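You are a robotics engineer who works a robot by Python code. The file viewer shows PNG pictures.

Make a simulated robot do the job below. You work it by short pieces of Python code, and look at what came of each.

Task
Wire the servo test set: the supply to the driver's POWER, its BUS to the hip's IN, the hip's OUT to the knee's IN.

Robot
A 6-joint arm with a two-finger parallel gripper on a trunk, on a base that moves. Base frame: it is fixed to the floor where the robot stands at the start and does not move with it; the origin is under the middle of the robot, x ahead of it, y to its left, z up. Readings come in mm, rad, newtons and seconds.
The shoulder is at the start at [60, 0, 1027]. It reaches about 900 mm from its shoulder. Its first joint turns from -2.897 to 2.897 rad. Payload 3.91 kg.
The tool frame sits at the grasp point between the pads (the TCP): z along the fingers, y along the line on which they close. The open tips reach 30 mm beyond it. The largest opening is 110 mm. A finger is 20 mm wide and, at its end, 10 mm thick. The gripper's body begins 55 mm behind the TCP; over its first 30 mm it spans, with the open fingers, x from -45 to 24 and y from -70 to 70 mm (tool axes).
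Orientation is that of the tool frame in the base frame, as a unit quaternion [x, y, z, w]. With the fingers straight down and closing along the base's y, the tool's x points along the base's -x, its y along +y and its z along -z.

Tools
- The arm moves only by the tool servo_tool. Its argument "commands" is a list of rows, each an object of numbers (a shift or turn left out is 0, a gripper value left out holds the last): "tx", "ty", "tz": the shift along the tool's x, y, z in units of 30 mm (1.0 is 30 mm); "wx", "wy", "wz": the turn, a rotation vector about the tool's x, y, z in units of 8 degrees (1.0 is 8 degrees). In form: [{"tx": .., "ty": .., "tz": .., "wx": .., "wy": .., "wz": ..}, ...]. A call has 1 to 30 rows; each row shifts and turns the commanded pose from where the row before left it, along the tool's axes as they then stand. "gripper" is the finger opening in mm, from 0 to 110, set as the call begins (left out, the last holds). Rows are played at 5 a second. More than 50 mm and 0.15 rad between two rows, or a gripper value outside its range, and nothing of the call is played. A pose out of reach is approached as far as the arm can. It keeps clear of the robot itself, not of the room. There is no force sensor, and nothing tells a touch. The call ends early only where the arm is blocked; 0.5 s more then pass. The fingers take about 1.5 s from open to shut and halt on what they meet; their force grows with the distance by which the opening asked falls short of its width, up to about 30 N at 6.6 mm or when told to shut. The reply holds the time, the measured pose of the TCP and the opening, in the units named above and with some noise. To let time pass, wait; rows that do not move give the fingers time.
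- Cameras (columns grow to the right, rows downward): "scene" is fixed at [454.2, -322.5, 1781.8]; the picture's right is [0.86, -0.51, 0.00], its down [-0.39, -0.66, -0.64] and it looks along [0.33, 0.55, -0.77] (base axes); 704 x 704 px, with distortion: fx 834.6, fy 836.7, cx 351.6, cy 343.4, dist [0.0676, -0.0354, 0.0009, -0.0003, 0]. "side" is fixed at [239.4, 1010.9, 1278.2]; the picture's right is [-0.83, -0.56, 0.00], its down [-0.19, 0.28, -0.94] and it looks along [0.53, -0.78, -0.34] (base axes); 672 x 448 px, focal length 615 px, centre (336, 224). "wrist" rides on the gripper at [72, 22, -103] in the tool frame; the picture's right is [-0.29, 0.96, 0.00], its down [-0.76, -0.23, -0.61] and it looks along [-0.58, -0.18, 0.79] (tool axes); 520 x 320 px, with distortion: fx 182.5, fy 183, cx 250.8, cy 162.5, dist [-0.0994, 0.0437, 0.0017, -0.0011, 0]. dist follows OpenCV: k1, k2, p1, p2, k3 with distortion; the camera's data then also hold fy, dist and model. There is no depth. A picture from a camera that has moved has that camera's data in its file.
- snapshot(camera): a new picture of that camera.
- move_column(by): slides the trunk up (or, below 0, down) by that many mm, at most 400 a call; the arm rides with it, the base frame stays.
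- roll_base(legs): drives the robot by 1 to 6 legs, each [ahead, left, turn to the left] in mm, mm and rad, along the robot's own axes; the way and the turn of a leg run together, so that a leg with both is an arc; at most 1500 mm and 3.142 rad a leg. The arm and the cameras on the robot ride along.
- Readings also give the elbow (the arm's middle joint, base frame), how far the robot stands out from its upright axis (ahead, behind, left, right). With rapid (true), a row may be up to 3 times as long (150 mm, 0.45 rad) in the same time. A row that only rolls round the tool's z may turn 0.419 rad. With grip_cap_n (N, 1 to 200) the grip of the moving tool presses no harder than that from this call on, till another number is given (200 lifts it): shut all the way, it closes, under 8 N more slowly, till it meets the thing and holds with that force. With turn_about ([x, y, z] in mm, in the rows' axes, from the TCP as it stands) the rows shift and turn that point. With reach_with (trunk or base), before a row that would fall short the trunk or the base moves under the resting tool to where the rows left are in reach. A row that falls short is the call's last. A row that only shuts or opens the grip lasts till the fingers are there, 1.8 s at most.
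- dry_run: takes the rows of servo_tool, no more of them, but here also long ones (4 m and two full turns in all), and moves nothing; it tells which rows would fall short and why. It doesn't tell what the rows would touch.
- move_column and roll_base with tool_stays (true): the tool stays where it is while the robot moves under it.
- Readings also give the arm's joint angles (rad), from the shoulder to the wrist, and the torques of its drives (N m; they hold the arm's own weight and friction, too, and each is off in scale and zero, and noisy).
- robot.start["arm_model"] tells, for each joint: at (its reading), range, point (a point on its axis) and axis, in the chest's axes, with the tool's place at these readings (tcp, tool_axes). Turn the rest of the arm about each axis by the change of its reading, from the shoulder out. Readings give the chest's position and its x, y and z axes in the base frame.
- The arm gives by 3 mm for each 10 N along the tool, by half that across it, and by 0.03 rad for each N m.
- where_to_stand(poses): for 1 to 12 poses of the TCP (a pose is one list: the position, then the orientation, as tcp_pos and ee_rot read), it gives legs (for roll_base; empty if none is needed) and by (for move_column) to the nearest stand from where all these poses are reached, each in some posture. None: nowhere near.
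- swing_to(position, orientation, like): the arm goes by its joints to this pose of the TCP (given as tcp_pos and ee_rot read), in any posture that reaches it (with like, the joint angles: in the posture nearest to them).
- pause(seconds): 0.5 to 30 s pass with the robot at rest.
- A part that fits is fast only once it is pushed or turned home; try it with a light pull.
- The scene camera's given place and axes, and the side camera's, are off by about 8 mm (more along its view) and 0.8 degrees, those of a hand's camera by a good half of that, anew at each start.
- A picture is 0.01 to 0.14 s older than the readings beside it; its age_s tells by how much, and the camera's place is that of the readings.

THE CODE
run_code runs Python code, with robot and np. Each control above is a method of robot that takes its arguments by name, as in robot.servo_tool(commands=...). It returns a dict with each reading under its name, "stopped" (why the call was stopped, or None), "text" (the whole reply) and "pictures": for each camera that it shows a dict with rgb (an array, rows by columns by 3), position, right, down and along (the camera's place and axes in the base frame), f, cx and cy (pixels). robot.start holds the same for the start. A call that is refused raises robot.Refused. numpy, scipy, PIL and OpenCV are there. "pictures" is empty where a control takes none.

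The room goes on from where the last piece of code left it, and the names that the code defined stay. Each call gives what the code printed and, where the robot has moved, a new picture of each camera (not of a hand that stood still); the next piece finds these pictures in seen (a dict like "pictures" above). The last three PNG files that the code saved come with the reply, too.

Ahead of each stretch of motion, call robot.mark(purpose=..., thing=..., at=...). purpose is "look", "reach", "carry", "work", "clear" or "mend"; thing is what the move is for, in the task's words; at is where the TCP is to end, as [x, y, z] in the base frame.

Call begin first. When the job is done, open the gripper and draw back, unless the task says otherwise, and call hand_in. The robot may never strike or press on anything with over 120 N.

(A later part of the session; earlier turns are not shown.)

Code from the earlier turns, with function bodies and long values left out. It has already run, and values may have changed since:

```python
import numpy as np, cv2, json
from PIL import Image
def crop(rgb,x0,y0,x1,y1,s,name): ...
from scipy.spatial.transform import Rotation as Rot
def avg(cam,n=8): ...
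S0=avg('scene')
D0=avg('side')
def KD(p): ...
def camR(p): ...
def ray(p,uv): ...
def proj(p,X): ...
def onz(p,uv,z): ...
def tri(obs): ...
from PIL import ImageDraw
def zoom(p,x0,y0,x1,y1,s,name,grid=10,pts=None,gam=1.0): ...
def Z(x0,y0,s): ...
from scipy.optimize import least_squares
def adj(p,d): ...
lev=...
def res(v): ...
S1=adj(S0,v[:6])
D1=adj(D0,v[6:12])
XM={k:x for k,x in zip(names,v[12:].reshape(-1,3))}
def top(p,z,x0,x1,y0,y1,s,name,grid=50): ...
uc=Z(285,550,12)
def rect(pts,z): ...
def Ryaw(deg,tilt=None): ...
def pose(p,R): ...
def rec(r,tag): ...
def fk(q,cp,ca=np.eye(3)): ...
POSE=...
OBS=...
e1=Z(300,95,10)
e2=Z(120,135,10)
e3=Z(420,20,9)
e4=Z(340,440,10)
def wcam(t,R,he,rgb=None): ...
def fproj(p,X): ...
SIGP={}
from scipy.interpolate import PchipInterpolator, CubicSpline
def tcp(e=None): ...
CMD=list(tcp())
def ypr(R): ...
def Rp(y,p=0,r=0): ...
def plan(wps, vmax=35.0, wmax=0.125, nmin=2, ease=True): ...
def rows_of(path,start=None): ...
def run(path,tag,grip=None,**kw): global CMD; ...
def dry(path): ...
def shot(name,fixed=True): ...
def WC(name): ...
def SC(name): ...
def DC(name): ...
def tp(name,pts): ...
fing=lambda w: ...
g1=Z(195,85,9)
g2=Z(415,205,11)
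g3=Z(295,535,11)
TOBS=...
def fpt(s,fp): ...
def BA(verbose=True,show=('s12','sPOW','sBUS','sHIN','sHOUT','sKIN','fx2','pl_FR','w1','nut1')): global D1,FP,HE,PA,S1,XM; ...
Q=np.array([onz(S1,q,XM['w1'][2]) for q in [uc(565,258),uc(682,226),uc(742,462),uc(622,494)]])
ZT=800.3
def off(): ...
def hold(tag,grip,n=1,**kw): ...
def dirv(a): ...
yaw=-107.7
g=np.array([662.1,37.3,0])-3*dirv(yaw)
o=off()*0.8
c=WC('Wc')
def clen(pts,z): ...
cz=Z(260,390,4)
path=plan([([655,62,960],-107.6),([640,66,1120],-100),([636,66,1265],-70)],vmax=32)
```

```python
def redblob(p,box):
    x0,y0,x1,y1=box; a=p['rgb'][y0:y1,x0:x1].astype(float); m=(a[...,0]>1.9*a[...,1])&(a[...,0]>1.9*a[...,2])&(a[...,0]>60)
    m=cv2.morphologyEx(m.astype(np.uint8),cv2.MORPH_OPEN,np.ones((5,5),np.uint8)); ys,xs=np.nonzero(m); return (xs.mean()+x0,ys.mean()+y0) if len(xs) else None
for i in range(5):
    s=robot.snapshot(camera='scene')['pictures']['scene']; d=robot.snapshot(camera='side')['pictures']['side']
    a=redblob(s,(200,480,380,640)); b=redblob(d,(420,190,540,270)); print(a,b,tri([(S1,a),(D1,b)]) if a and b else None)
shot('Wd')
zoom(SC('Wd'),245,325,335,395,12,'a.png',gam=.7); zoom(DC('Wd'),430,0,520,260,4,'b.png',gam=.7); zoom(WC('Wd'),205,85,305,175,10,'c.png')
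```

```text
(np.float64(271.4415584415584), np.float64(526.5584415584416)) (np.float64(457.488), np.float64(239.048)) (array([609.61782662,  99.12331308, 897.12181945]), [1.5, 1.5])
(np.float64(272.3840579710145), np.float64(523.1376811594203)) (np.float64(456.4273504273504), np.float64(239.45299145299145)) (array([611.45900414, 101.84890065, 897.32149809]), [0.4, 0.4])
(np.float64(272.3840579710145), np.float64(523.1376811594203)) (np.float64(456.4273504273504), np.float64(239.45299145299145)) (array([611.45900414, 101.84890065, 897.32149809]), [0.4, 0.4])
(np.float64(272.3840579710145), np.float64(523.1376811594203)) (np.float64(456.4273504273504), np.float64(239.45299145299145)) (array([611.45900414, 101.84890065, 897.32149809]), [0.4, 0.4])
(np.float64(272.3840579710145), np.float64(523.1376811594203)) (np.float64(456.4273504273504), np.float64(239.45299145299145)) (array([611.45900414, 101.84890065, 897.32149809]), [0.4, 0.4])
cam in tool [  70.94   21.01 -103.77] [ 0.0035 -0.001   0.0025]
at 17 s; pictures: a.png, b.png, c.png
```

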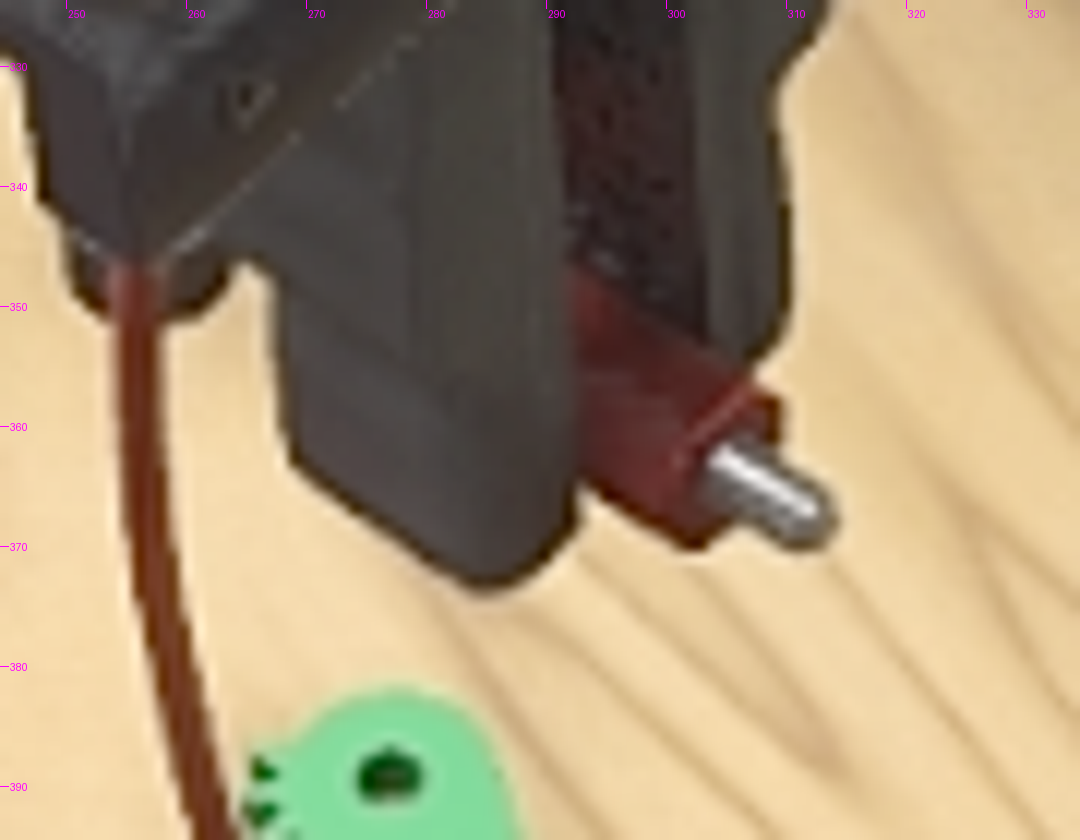

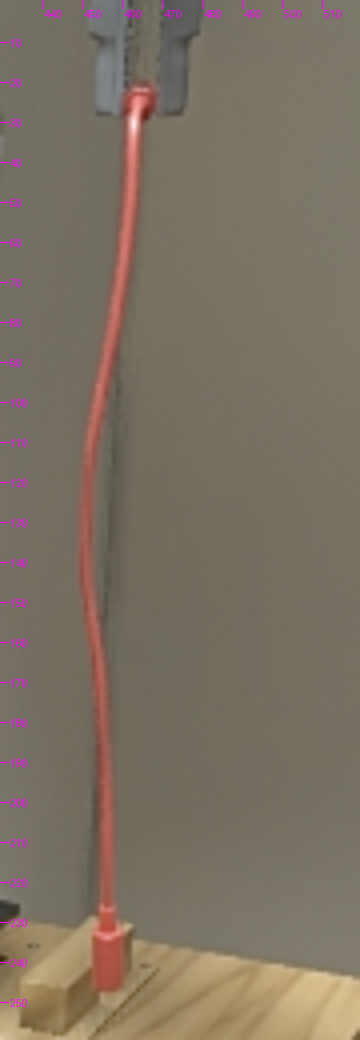

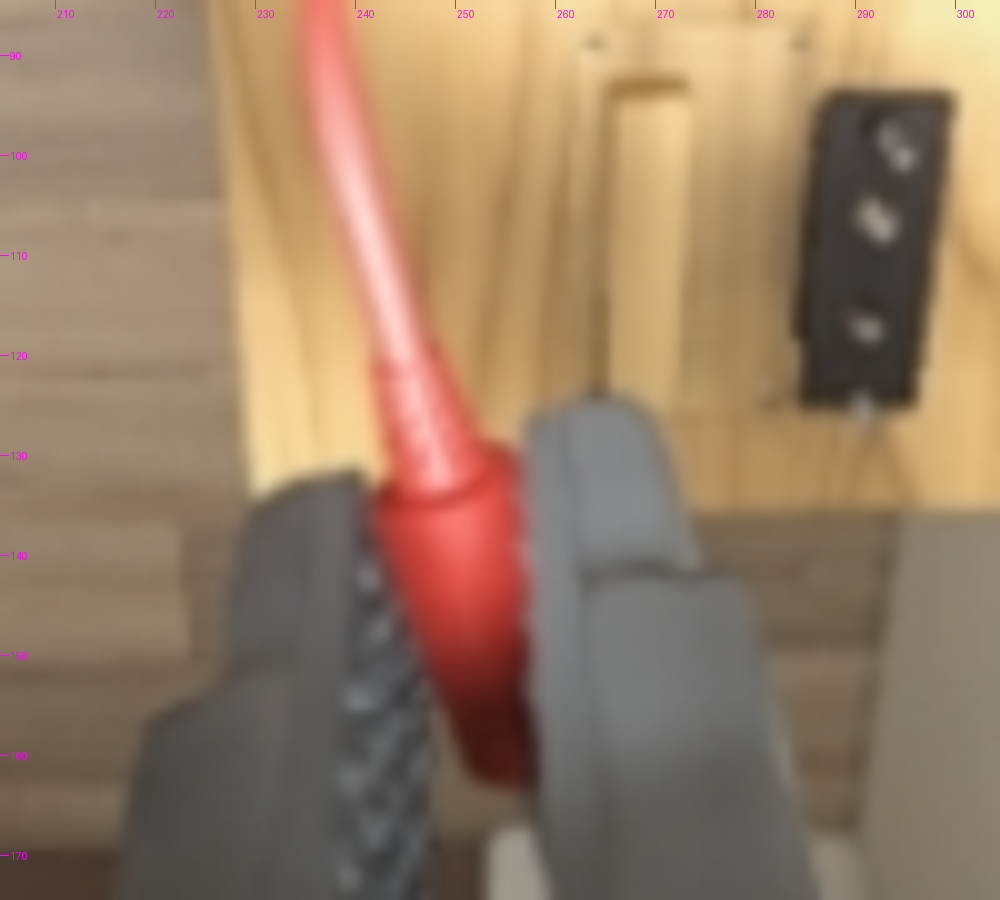

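```python
h1=Z(245,325,12); h2=Z(430,0,4); h3=Z(205,85,10)
TOBS+=[('S','Wd',(1,-1,11.8,1),h1(288,462),1.),('S','Wd',(-1,-1,11.8,1),h1(480,604),1.2),
('W',None,(1,1,11.8,0),h3(521,418),.5),('W',None,(1,-1,11.8,0),h3(366,468),.5)]
OBS+=[('Wd','fx2',h3(595,42),.4),('Wd','fx1',h3(799,42),.4),('Wd','fx3',h3(769,402),.5)]
cz6=Z(310,0,6); OBS+=[('Wb','pin1',cz6(558,856),.8)]
BA()
def intool_y(name,cam,uv,y=0):
    t,R=PA.get(name,POSE[name]); o,v=ray(cam,uv); o=R.inv().apply(o-t); v=R.inv().apply(v); return o+v*(y-o[1])/v[1]
def tcam(name,cam):
    t,R=PA.get(name,POSE[name]); q=dict(cam); q['position']=R.inv().apply(cam['position']-t); q['right'],q['down'],q['along']=R.inv().apply(np.array([cam['right'],cam['down'],cam['along']])); return q
k1=Z(295,545,11)
print('nose tip',tri([(tcam('Wd',S1),h1(808,522)),(tcam('Wc',S1),k1(546,556))]),intool_y('Wd',S1,h1(808,522)))
print('body front',tri([(tcam('Wd',S1),h1(730,470)),(tcam('Wc',S1),k1(527,487))]),intool_y('Wd',S1,h1(730,470)))
print('rear',tri([(tcam('Wd',D1),h2(140,101)),(tcam('Wd',WC('Wd')),h3(446,485))]))
for g in (['s12','sPOW','sBUS','sHIN','sHOUT','sKOUT','sKIN'],['drv_FL','drv_FR','hip_FL','hip_FR','kne_FL'],['pl_FL','pl_FR']):
    A=np.array([XM[k] for k in g]); print(np.degrees(np.arctan(-np.polyfit(A[:,1],A[:,0],1)[0])))
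```

```text
cost 32.7 n 344 
S [-1.5987 -4.7089  4.4497 -0.0145  0.0019 -0.0071] 
D [-2.6417  0.9969 -4.3688  0.0076 -0.0056  0.0004] 
HE [ 1.4173 -0.3834  2.66    0.0033 -0.0062  0.0017] [0.4941 0.4232 1.0678 0.002  0.0023 0.0025] 
FP [-0.3   1.03 -0.21  1.31] [0.16 0.19 0.96 0.81]
W0 [ 0.0944 -0.0278  0.2816  0.      0.     -0.0001]
Wa [-0.3176  0.1456 -0.4378  0.0009  0.0006 -0.0003]
Wb [ 0.4177  0.33    0.1641  0.0001 -0.0001  0.0001]
Wc [ 0. -0. -0.  0. -0.  0.]
Wd [-0.1409 -0.4255 -0.0262 -0.0015  0.0002 -0.0002]
 tool W None (-1, -1, 32, 0) [0.36 1.02]
 tool W None (1, -1, 11.8, 0) [-0.96 -0.36]
s12 [866.29 616.16 838.5 ] [1.63 1.67 1.36]
sPOW [872.09 532.3  838.55] [1.46 1.52 1.36]
sBUS [876.58 476.35 838.54] [1.33 1.42 1.36]
sHIN [881.69 405.34 838.53] [1.21 1.29 1.35]
sHOUT [884.7  361.34 838.5 ] [1.15 1.23 1.35]
sKIN [893.38 247.74 838.56] [1.01 1.09 1.35]
fx2 [677.64 -11.23 803.19] [0.63 0.64 1.27]
pl_FR [890.36 207.45 805.  ] [1.   1.05 1.42]
w1 [704.59 573.97 806.56] [1.49 1.42 1.33]
nut1 [666.97 347.21 813.44] [1.   0.96 1.26]
nose tip (array([-24.97013193,   0.45201523,  25.25380714]), [0.7, 0.7]) [-24.55992101   0.          24.50394712]
body front (array([-17.55695089,   0.28760906,  24.9235812 ]), [0.3, 0.3]) [-17.52627143   0.          24.4315583 ]
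rear (array([ 8.8755234 ,  0.42577238, 23.95611381]), [0.1, 0.1])
4.183186366686049
4.13034666869211
4.22672712569259
at 17 s; pictures: none, as the robot has not moved
```

```python
def plan(wps,vmax=35.,wmax=.125,nmin=2,ramp=2,rampout=None):
    a0=ypr(CMD[1]); P=np.array([np.r_[CMD[0],a0]]+[np.r_[np.array(p,float),(list(np.atleast_1d(a))+[0,0])[:3]] for p,a in wps])
    def cost(d): return np.maximum(np.linalg.norm(d[:,:3],axis=1)/vmax,np.radians(np.linalg.norm(d[:,3:],axis=1))/wmax)
    t=np.r_[0,np.cumsum(cost(np.diff(P,axis=0))+1e-6)]
    f=PchipInterpolator(t,P) if len(P)>2 else (lambda u:P[0]+np.outer(u/t[-1],P[1]-P[0]))
    u=np.linspace(0,t[-1],600); Q=f(u); s=np.r_[0,np.cumsum(cost(np.diff(Q,axis=0)))]
    ro=ramp if rampout is None else rampout; n=nmin
    while True:
        w=np.minimum(np.minimum(np.arange(1,n+1)/(ramp+1),np.arange(n,0,-1)/(ro+1)),1)
        if w.sum()>=s[-1]: break
        n+=1
    w=np.cumsum(w)/w.sum(); Q=f(np.interp(w*s[-1],s,u)); return [(q[:3],Rp(*q[3:])) for q in Q]
YA=4.2; dI=dirv(YA); lI=dirv(YA+90); up=np.array([0,0,1.])
pre=XM['s12']-(26+11)*dI+25*up; print(pre)
wps=[([750,140,1262],-30),([815,222,1232],0),([828,268,1188],YA),([828,420,1040],YA),([826,565,905],YA),(pre,YA)]
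path=plan(wps,vmax=29,ramp=5,rampout=3); dry(path); print(len(path))
robot.mark(purpose='carry',thing='red power lead, first plug to the supply',at=[float(x) for x in pre])
run(path,'carryR1')
```

```text
[829.39073703 613.45085309 863.50072589]
33 every row is in reach
33
carryR1 {'stopped': None, 'time_s': 24.0, 'tcp_pos': [824.0, 582.6, 893.1], 'ee_rot': [-0.036, 0.999, 0.0, -0.001], 'gripper_width': 11.9, 'joint angles': [-0.572, 0.995, 0.0, 0.951, 0.002, 1.194, 0.503], 'joint torques': [0.43, -19.46, -0.04, -8.39, -0.09, 0.15, 0.09], 'chest position': [268.2, 261.1, 1026.5]}
   meas-cmd [-2.54  1.81  1.89] rot [-0.0001  0.002  -0.0013] ypr [4.13 0.11 0.  ]
carryR1 {'stopped': None, 'time_s': 25.6, 'tcp_pos': [828.0, 613.5, 863.8], 'ee_rot': [-0.036, 0.999, 0.0, -0.001], 'gripper_width': 11.8, 'joint angles': [-0.611, 1.091, 0.0, 0.853, 0.002, 1.197, 0.541], 'joint torques': [0.86, -20.3, 0.29, -9.08, -0.07, 0.27, 0.1], 'chest position': [268.3, 261.3, 1026.5]}
   meas-cmd [-1.39  0.05  0.3 ] rot [-0.0001  0.002  -0.0013] ypr [4.13 0.11 0.  ]
at 26 s; pictures: scene, wrist, side
```

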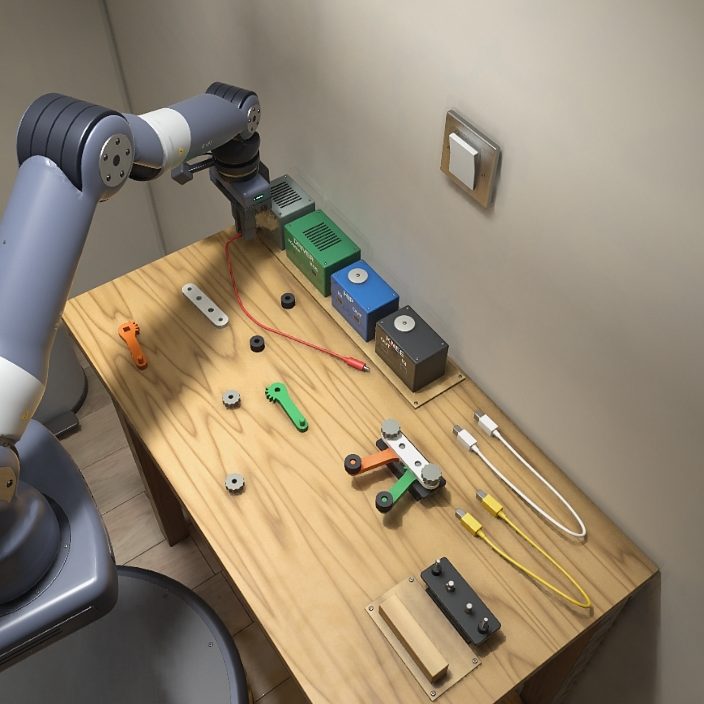

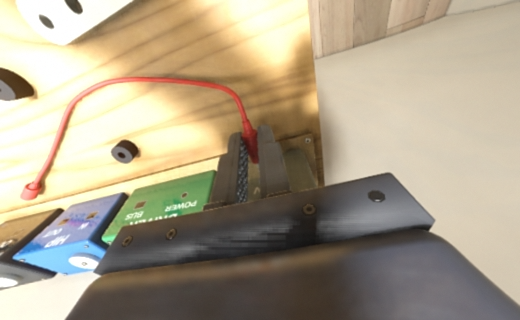

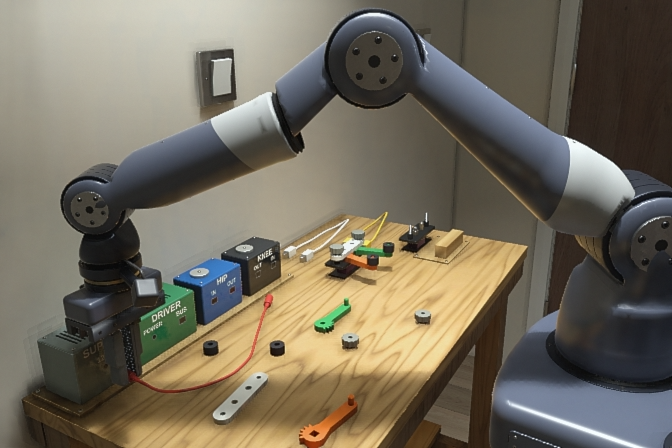

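```python
shot('We'); c=WC('We')
ks=['s12','sPOW','sBUS','sHIN','sHOUT','sKOUT','pl_FL','blk1','hip_hub','hip_FL','hip_FR']
nose=tp('We',[[-26,0,24.4],[-17.5,0,24.4]])
P3=np.r_[[XM[k] for k in ks],nose]
print(dict(zip(ks,fproj(c,P3).round(1).tolist())))
zoom(c,225,115,335,215,11,'a.png',pts=fproj(c,P3),gam=.6); zoom(c,20,130,230,290,7,'b.png',pts=fproj(c,P3),gam=.8)
zoom(SC('We'),228,195,298,255,16,'c.png',pts=fproj(S1,P3),gam=.6)
```

```text
cam in tool [  72.32   20.45 -104.15] [-0.0007  0.0006 -0.0011]
{'s12': [263.8, 176.0], 'sPOW': [183.7, 193.6], 'sBUS': [139.9, 203.5], 'sHIN': [91.6, 214.1], 'sHOUT': [63.4, 220.4], 'sKOUT': [17.2, 231.3], 'pl_FL': [307.1, 138.8], 'blk1': [121.0, 153.9], 'hip_hub': [84.1, 262.6], 'hip_FL': [85.5, 245.2], 'hip_FR': [21.5, 258.8]}
at 26 s; pictures: a.png, b.png, c.png
```

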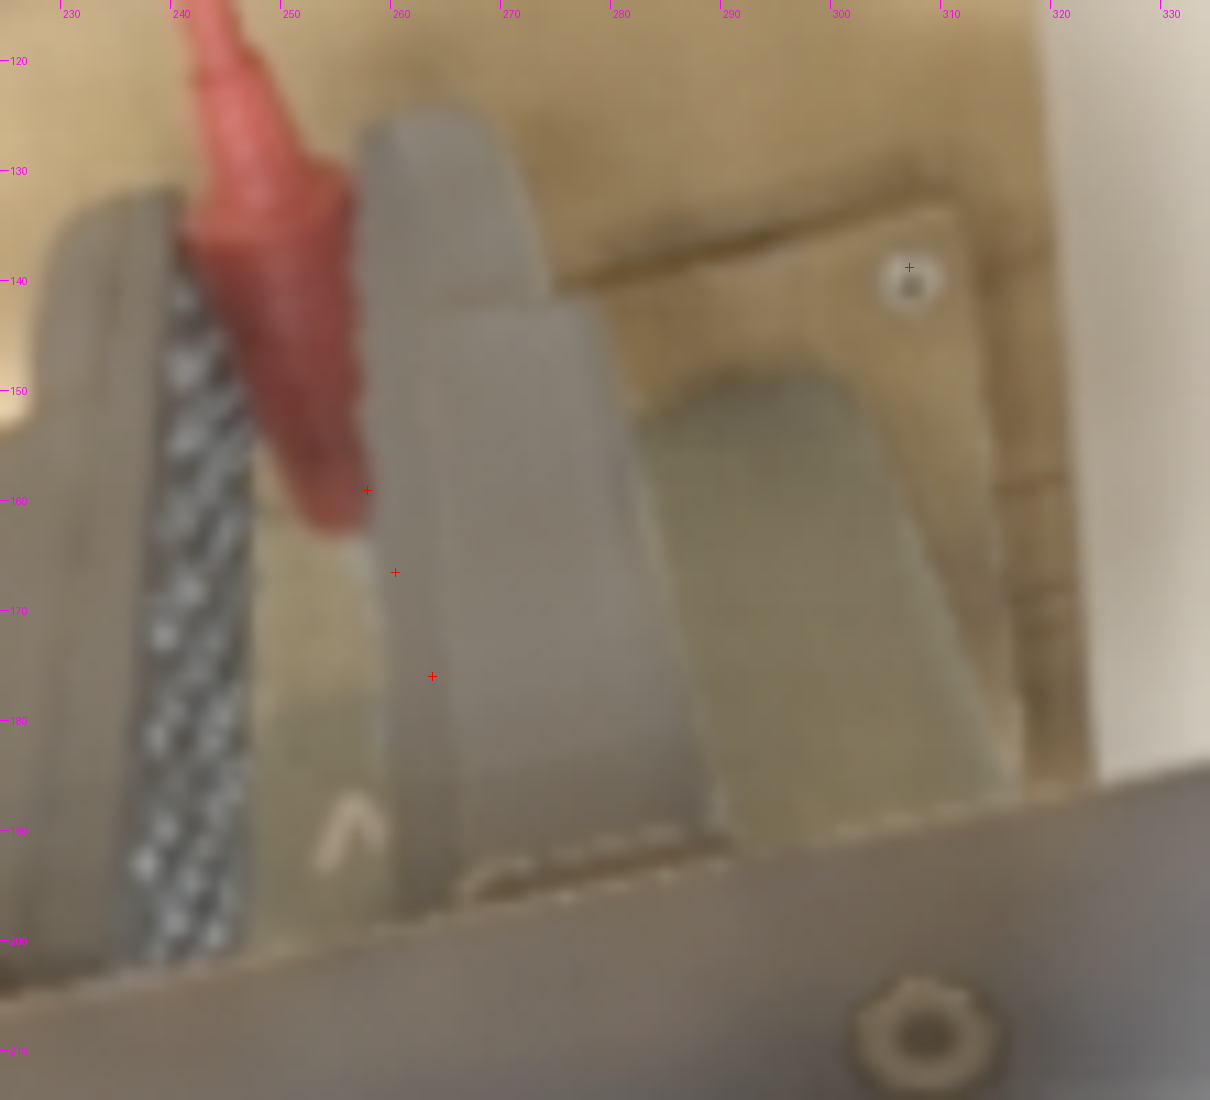

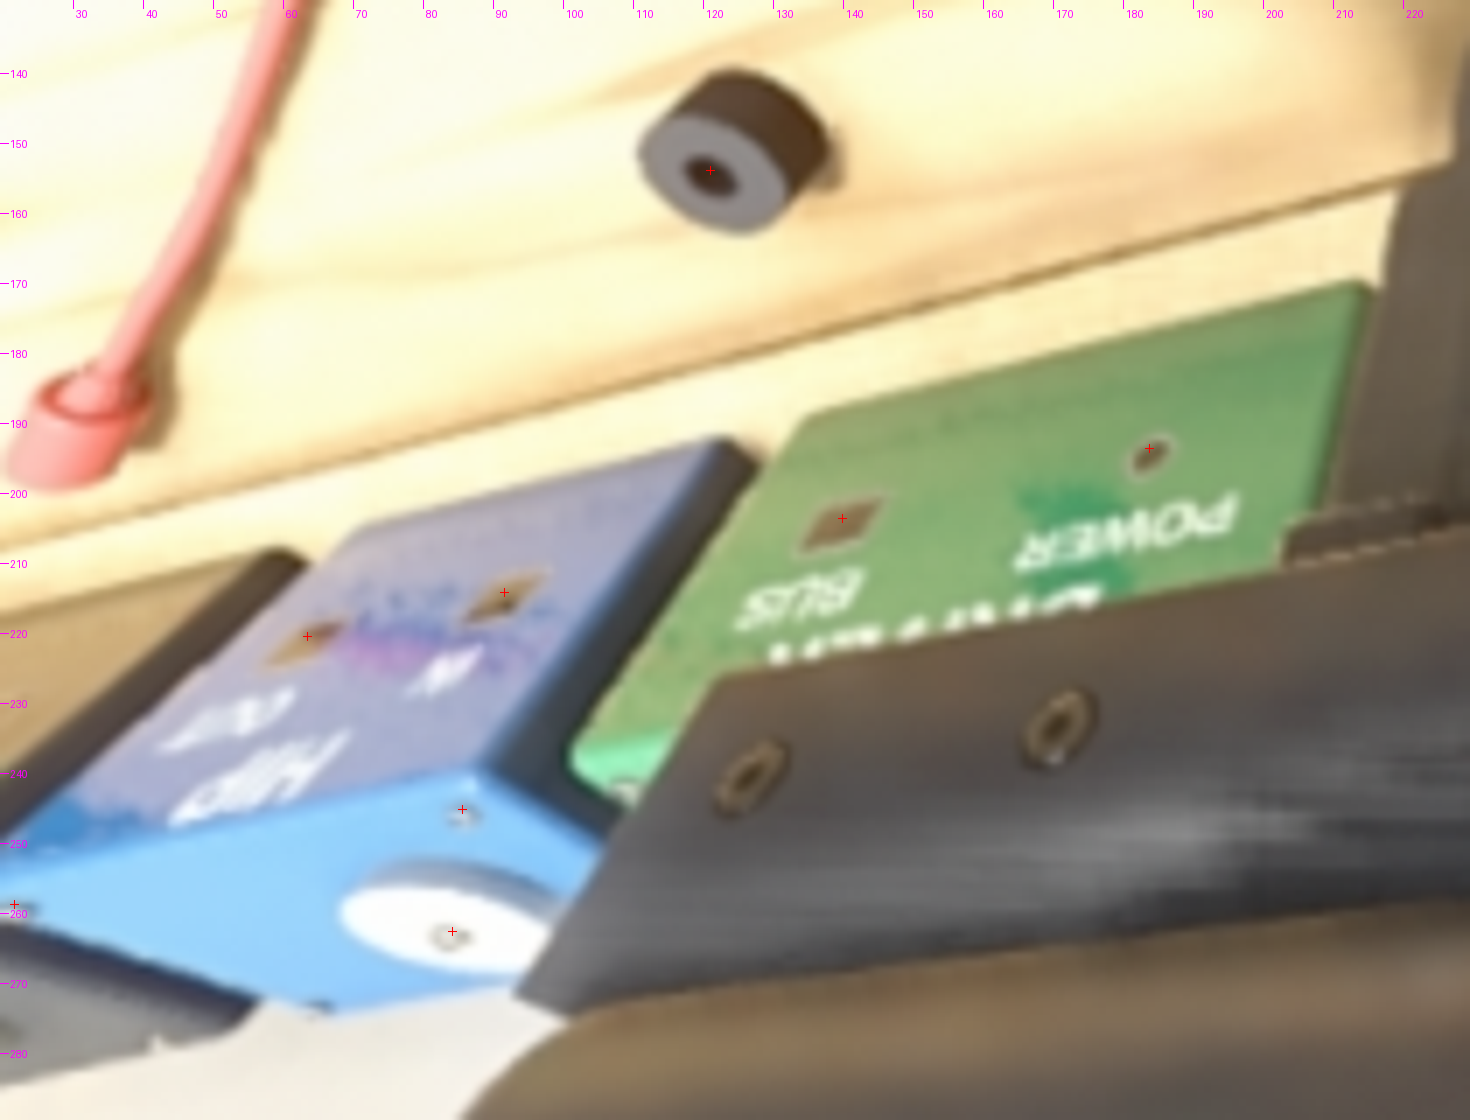

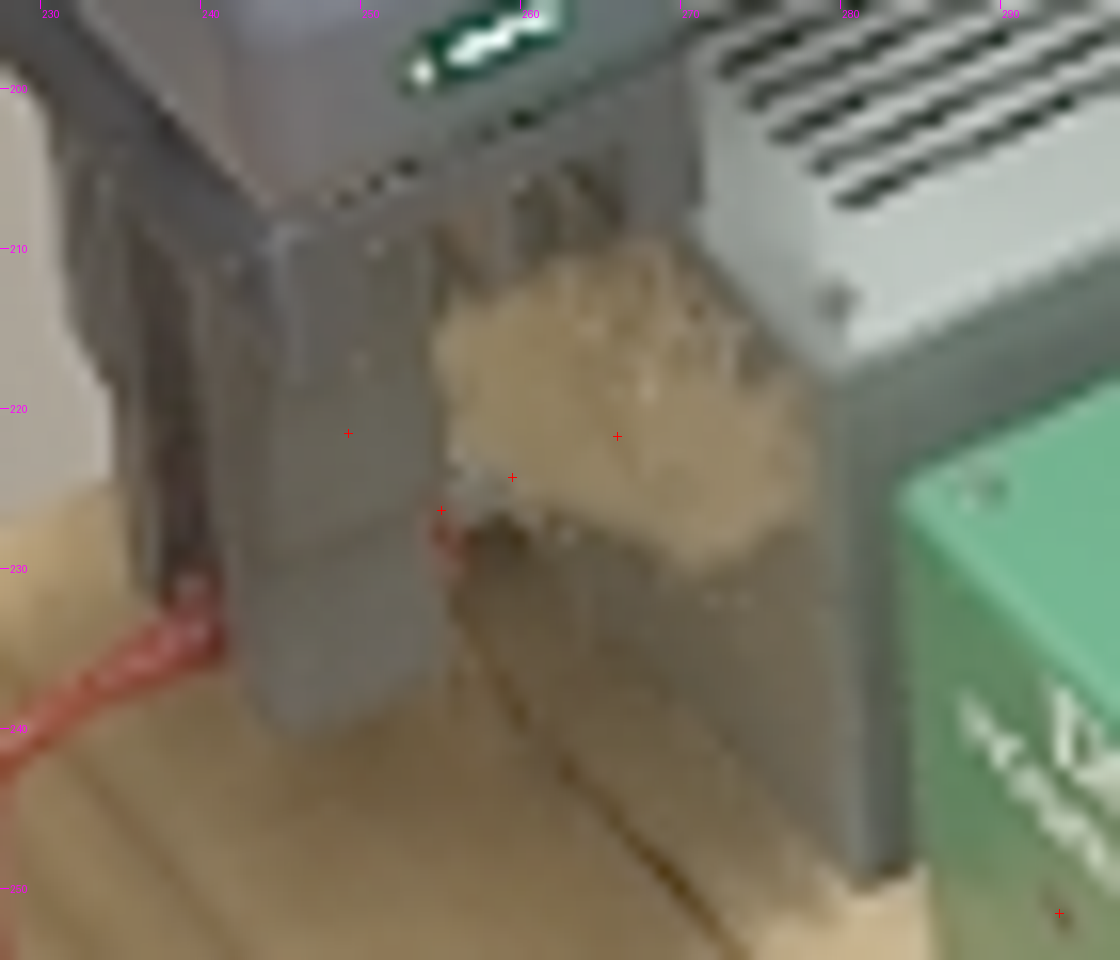

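```python
m1=Z(225,115,11); m2=Z(20,130,7); m3=Z(228,195,16)
OBS+=[('We','pl_FL',m1(911,283),.3),('We','sPOW',m2(1150,455),.25),('We','sBUS',m2(841,525),.25),('We','sHIN',m2(505,598),.35),('We','sHOUT',m2(304,643),.45),('We','blk1',m2(711,177),.25),('We','hip_hub',m2(450,937),.3),('We','hip_FL',m2(463,816),.35),('We','drv_FR',m2(625,790),.5)]
BA()
fp_=lambda w:[fpt((sx,sy,w,o),FP) for sx in(1,-1) for sy in(1,-1) for o in (0,1)]
P3=np.r_[tp('We',fp_(11.8)),tp('We',[[8.8,0,24.2]])]
zoom(DC('We'),95,345,165,400,16,'a.png',pts=fproj(D1,P3),gam=.55)
zoom(SC('We'),228,210,268,250,24,'b.png',pts=fproj(S1,P3),gam=.6)
zoom(WC('We'),0,0,150,110,8,'c.png',pts=fproj(WC('We'),np.array([XM[k] for k in('w3','w4','blk2')])))
```

```text
cost 34.4 n 368 
S [-2.3113 -4.6541  4.2079 -0.0142  0.0013 -0.0083] 
D [-1.4484  1.4927 -4.1353  0.0078 -0.006  -0.0008] 
HE [ 1.396  -0.4202  2.7575  0.0029 -0.0064  0.002 ] [0.4642 0.3149 1.0501 0.0015 0.0022 0.0017] 
FP [-0.3   1.01 -0.22  1.31] [0.16 0.18 0.96 0.81]
W0 [ 0.0223 -0.0335  0.264   0.      0.     -0.0001]
Wa [-0.2547  0.1194 -0.3254  0.001   0.0005 -0.001 ]
Wb [ 0.5772  0.3726  0.2837  0.0001 -0.0002  0.0001]
Wc [-0.  0. -0.  0.  0. -0.]
Wd [-0.1368 -0.4056 -0.0279 -0.0014  0.0002 -0.0002]
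We [-0.1209 -0.0283 -0.1951 -0.0001  0.0001  0.0005]
 tool W None (-1, -1, 32, 0) [0.38 1.03]
 tool W None (1, -1, 11.8, 0) [-0.94 -0.35]
s12 [867.18 615.99 838.87] [0.84 0.74 1.18]
sPOW [872.74 532.17 838.9 ] [0.7  0.61 1.17]
sBUS [877.23 476.04 838.93] [0.65 0.6  1.17]
sHIN [882.33 405.21 838.87] [0.64 0.61 1.17]
sHOUT [885.21 361.05 838.89] [0.64 0.62 1.17]
sKIN [893.78 247.53 838.92] [0.65 0.63 1.17]
fx2 [677.78 -11.16 803.36] [0.58 0.6  1.16]
pl_FR [890.72 207.26 805.37] [0.69 0.63 1.23]
w1 [705.45 573.99 806.85] [0.76 0.7  1.16]
nut1 [667.55 347.26 813.64] [0.56 0.58 1.12]
at 26 s; pictures: a.png, b.png, c.png
```

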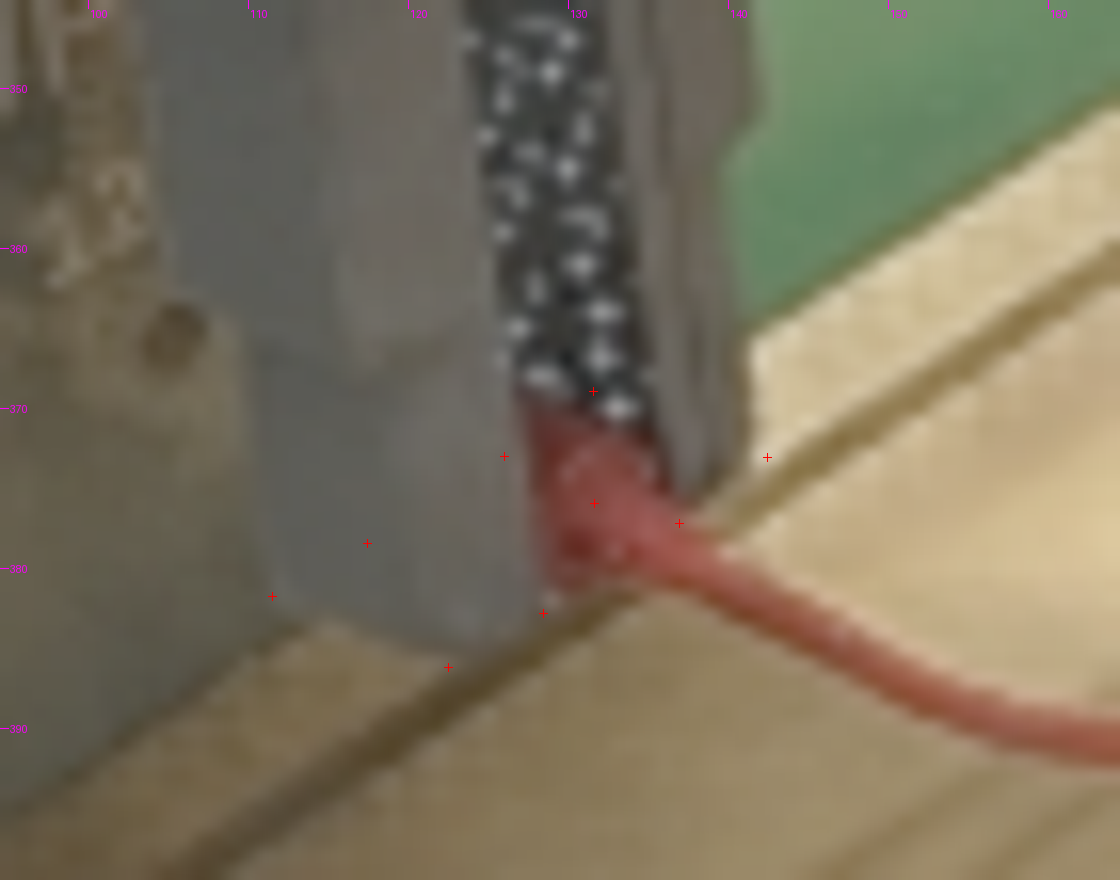

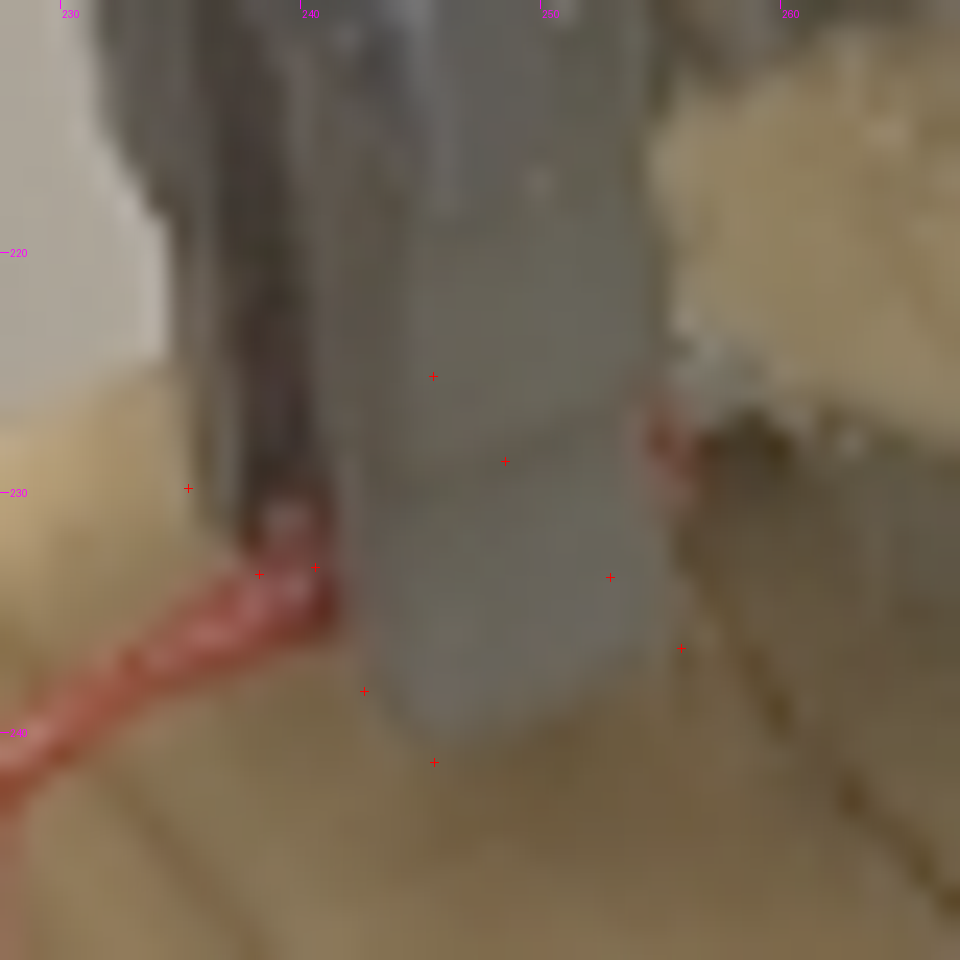

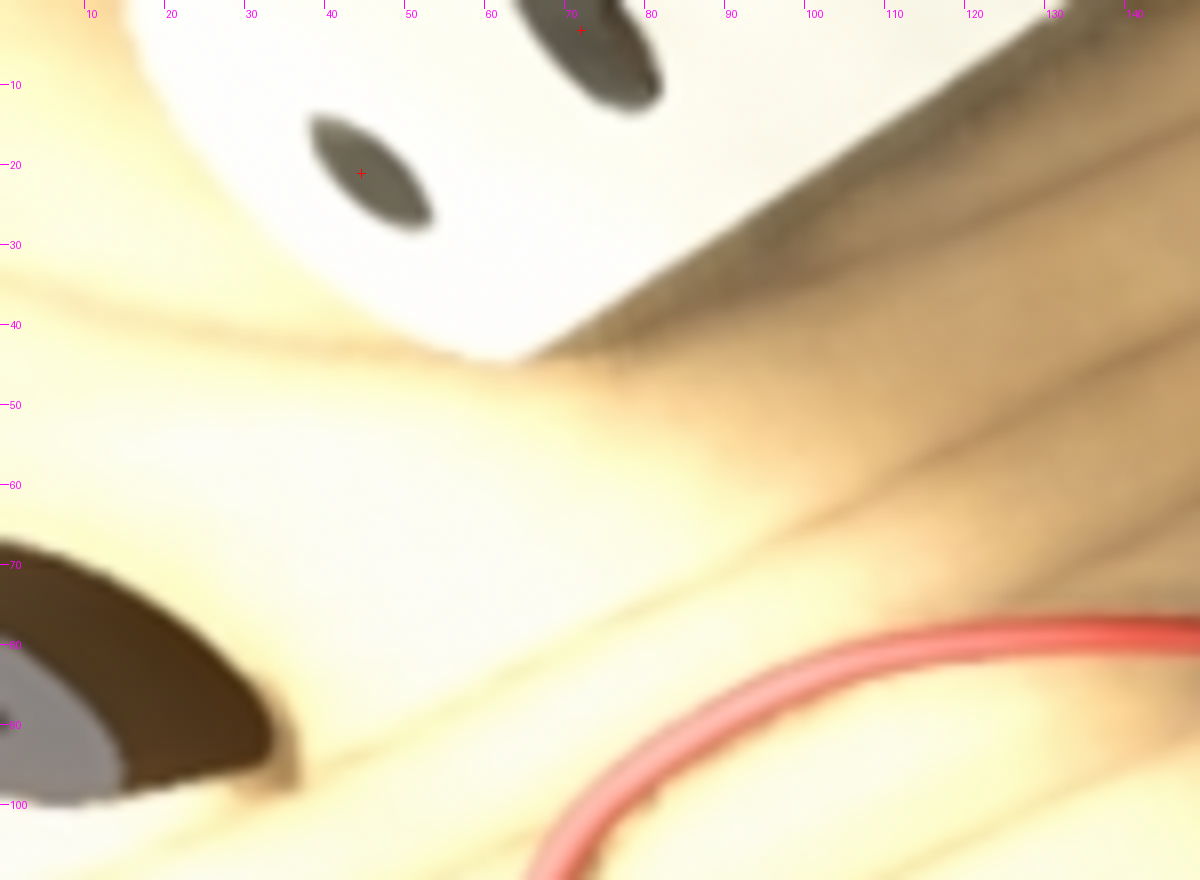

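```python
OBS+=[('We','w4',Z(0,0,8)(371,173),.4)]
def zl(p,x0,y0,x1,y1,s,lines=(),gam=1.,col=(0,255,255),gain=None):
    a=p['rgb'][y0:y1,x0:x1].astype(float)/255
    if gain: a=np.clip((a-a.min())/(np.percentile(a,99)-a.min()),0,1)
    a=(255*a**gam).astype(np.uint8); im=Image.fromarray(a).resize(((x1-x0)*s,(y1-y0)*s),Image.BICUBIC); d=ImageDraw.Draw(im)
    for L in lines:
        uv=fproj(p,np.array(L)); xy=[((u-x0+.5)*s,(v-y0+.5)*s) for u,v in uv]
        if len(xy)==1: X,Y=xy[0]; d.line([(X-4,Y),(X+4,Y)],fill=col); d.line([(X,Y-4),(X,Y+4)],fill=col)
        else: d.line(xy,fill=col)
    return im
def cat(ims,name):
    W=sum(i.width for i in ims)+6*len(ims);H=max(i.height for i in ims); o=Image.new('RGB',(W,H)); x=0
    for i in ims: o.paste(i,(x,0)); x+=i.width+6
    o.save(name)
def around(p,X,h,s,lines=(),**kw):
    u,v=fproj(p,X)[0]; H,W=p['rgb'].shape[:2]; x0=int(np.clip(round(u)-h,0,W-2*h)); y0=int(np.clip(round(v)-h,0,H-2*h)); im=zl(p,x0,y0,x0+2*h,y0+2*h,s,lines,**kw); ImageDraw.Draw(im).text((3,3),f'{x0},{y0} x{s}',fill=(255,0,255)); return im
th=np.linspace(0,2*np.pi,33)
def circ(x,r,y=0,z=0): return np.c_[np.full(33,x),y+r*np.cos(th),z+r*np.sin(th)]
def redmodel(xr,z,y=0,r=6.3): return [circ(xr,r,y,z),circ(xr-26,r,y,z),circ(xr-35,2.7,y,z),circ(xr-26,2.7,y,z),circ(xr+10,2.5,y,z)]
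def sockc(k,r=3.2): return XM[k]+r*(np.outer(np.cos(th),lI)+np.outer(np.sin(th),up))
M=redmodel(8.7,24.3,0.2)
def show(name,M,ctr,extra=(),fn='a.png',gam=.6):
    L=[tp(name,m) for m in M]+list(extra); X=tp(name,[ctr])
    cat([around(WC(name),X,28,10,L,gam=gam),around(DC(name),X,22,13,L,gam=gam),around(SC(name),X,18,16,L,gam=gam)],fn)
show('We',M,[-5,0,24],[sockc('s12')]); show('Wd',M,[-5,0,24],fn='b.png'); show('Wc',M,[-5,0,24],fn='c.png')
t,R=PA['We']; print('socket in tool',R.inv().apply(XM['s12']-t))
```

```text
socket in tool [-39.42892996  -0.33835558  24.65133396]
at 26 s; pictures: a.png, b.png, c.png
```

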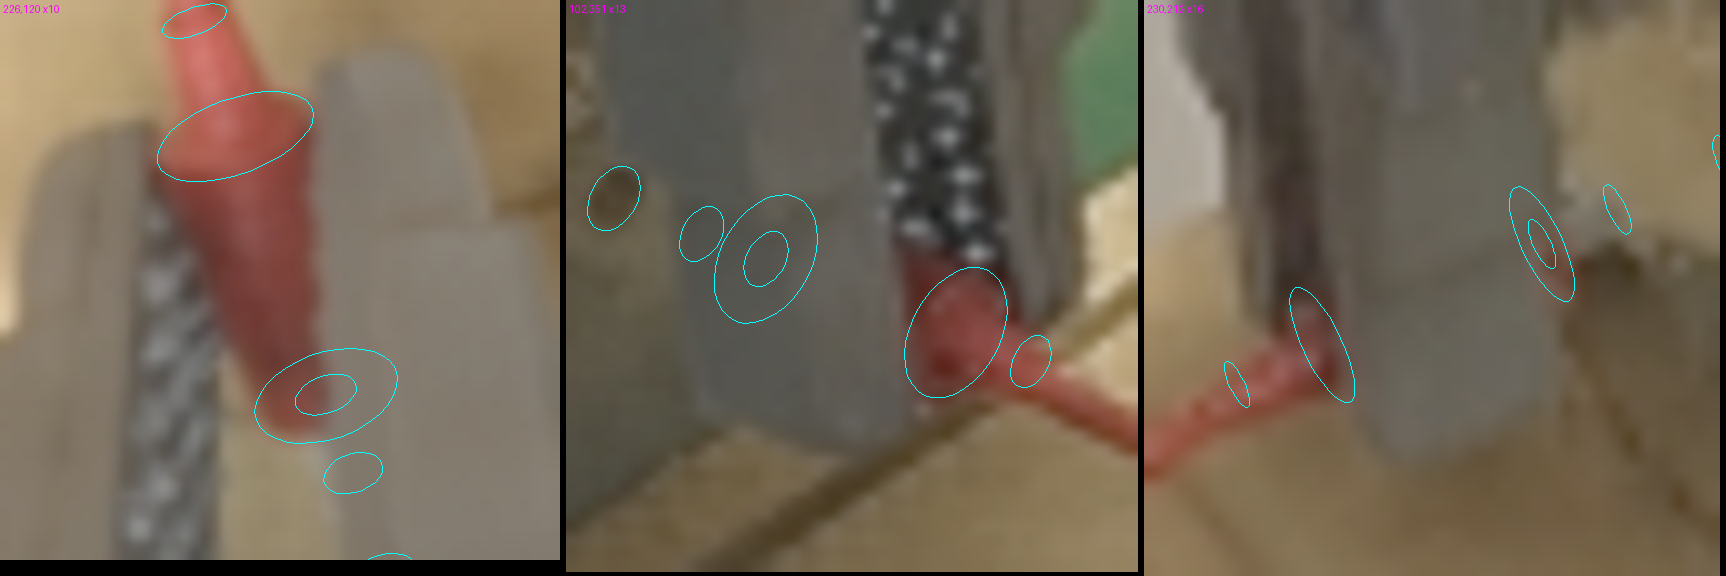

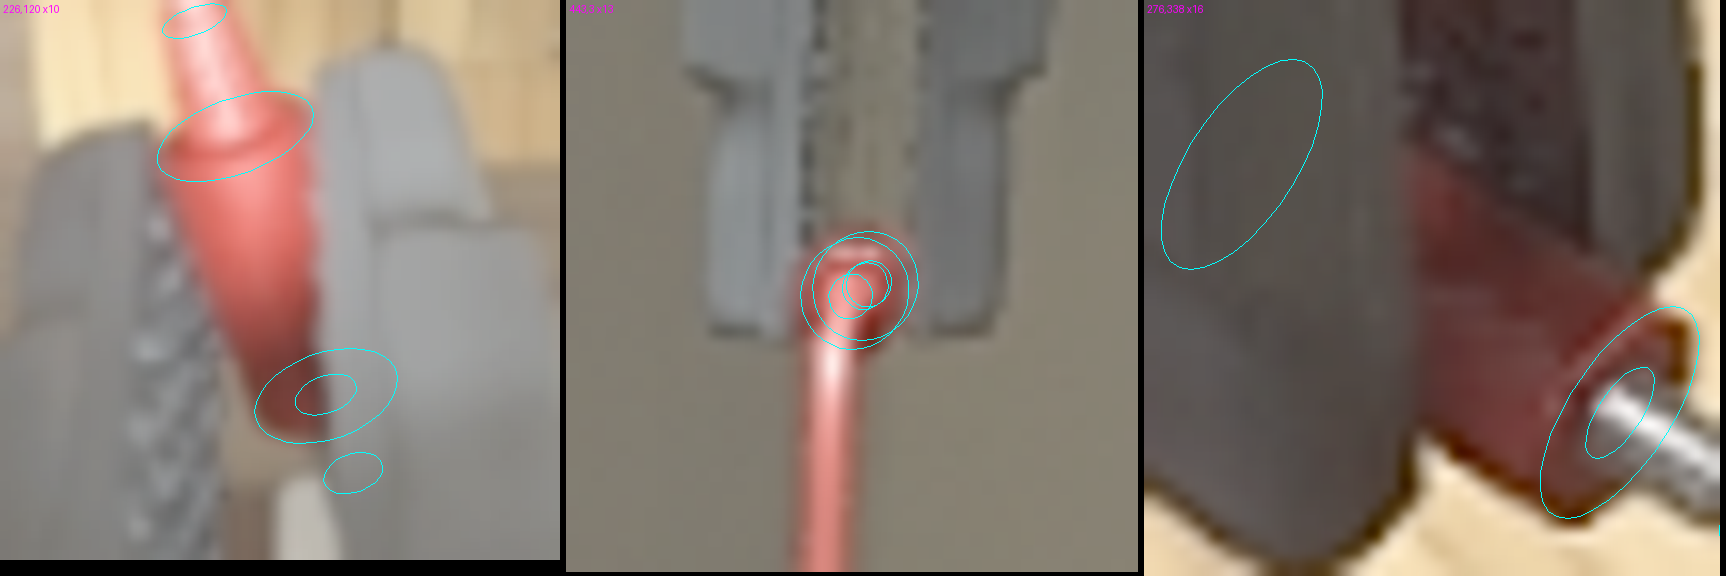

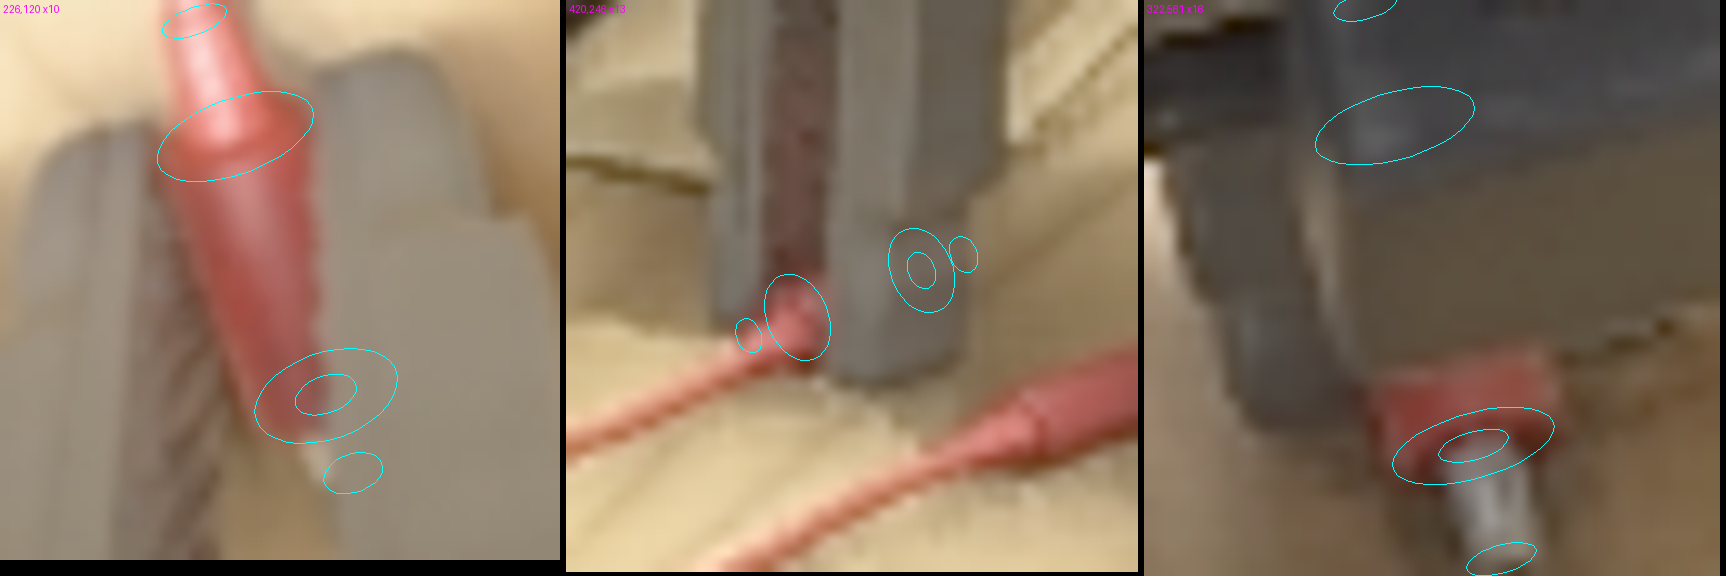

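```python
def rel(k,nose,pose=None):
    t,R=pose or tcp(); n=t+R.apply(nose); d=n-XM[k]; return np.array([d@dI,d@lI,d[2]])
def step(ax,lat=0,vz=0,tag='',n=None,dang=(0,0,0),grip=None):
    tgt=CMD[0]+ax*dI+lat*lI+vz*up; a=ypr(CMD[1])+np.array(dang)
    n=n or max(2,int(np.ceil(abs(ax)/4)))
    p0=CMD[0].copy(); a0=ypr(CMD[1])
    return run([(p0+(tgt-p0)*(i+1)/n,Rp(*(a0+(a-a0)*(i+1)/n))) for i in range(n)],tag,grip=grip)
NOSE=np.array([-26.3,0.0,24.4])
print(rel('s12',NOSE,PA['We']),rel('s12',NOSE))
robot.mark(purpose='work',thing='red plug into the supply 12 V socket',at=[float(x) for x in XM['s12']-17.3*dI+24.4*up])
step(11,-.3,-.2,'mouthR1',n=3); print(rel('s12',NOSE))
shot('Wf'); show('Wf',redmodel(8.7,24.4,0),[-15,0,24],[sockc('s12')])
```

```text
[-13.12811366   0.34795307   0.27931275] [-13.00223064   0.35517592   0.47787148]
mouthR1 {'stopped': None, 'time_s': 26.6, 'tcp_pos': [840.6, 613.6, 863.7], 'ee_rot': [-0.036, 0.999, 0.0, -0.001], 'gripper_width': 11.8, 'joint angles': [-0.6, 1.122, 0.0, 0.792, 0.002, 1.227, 0.531], 'joint torques': [0.91, -21.1, 0.5, -9.03, -0.1, 0.22, 0.1], 'chest position': [268.3, 261.3, 1026.5]}
   meas-cmd [ 0.22 -0.36  0.4 ] rot [-0.0001  0.002  -0.0013] ypr [4.13 0.11 0.  ]
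[-0.42874441 -0.46789392  0.37787148]
cam in tool [  75.14   18.95 -103.15] [-0.0006 -0.0009  0.0001]
at 27 s; pictures: scene, wrist, side, a.png
```

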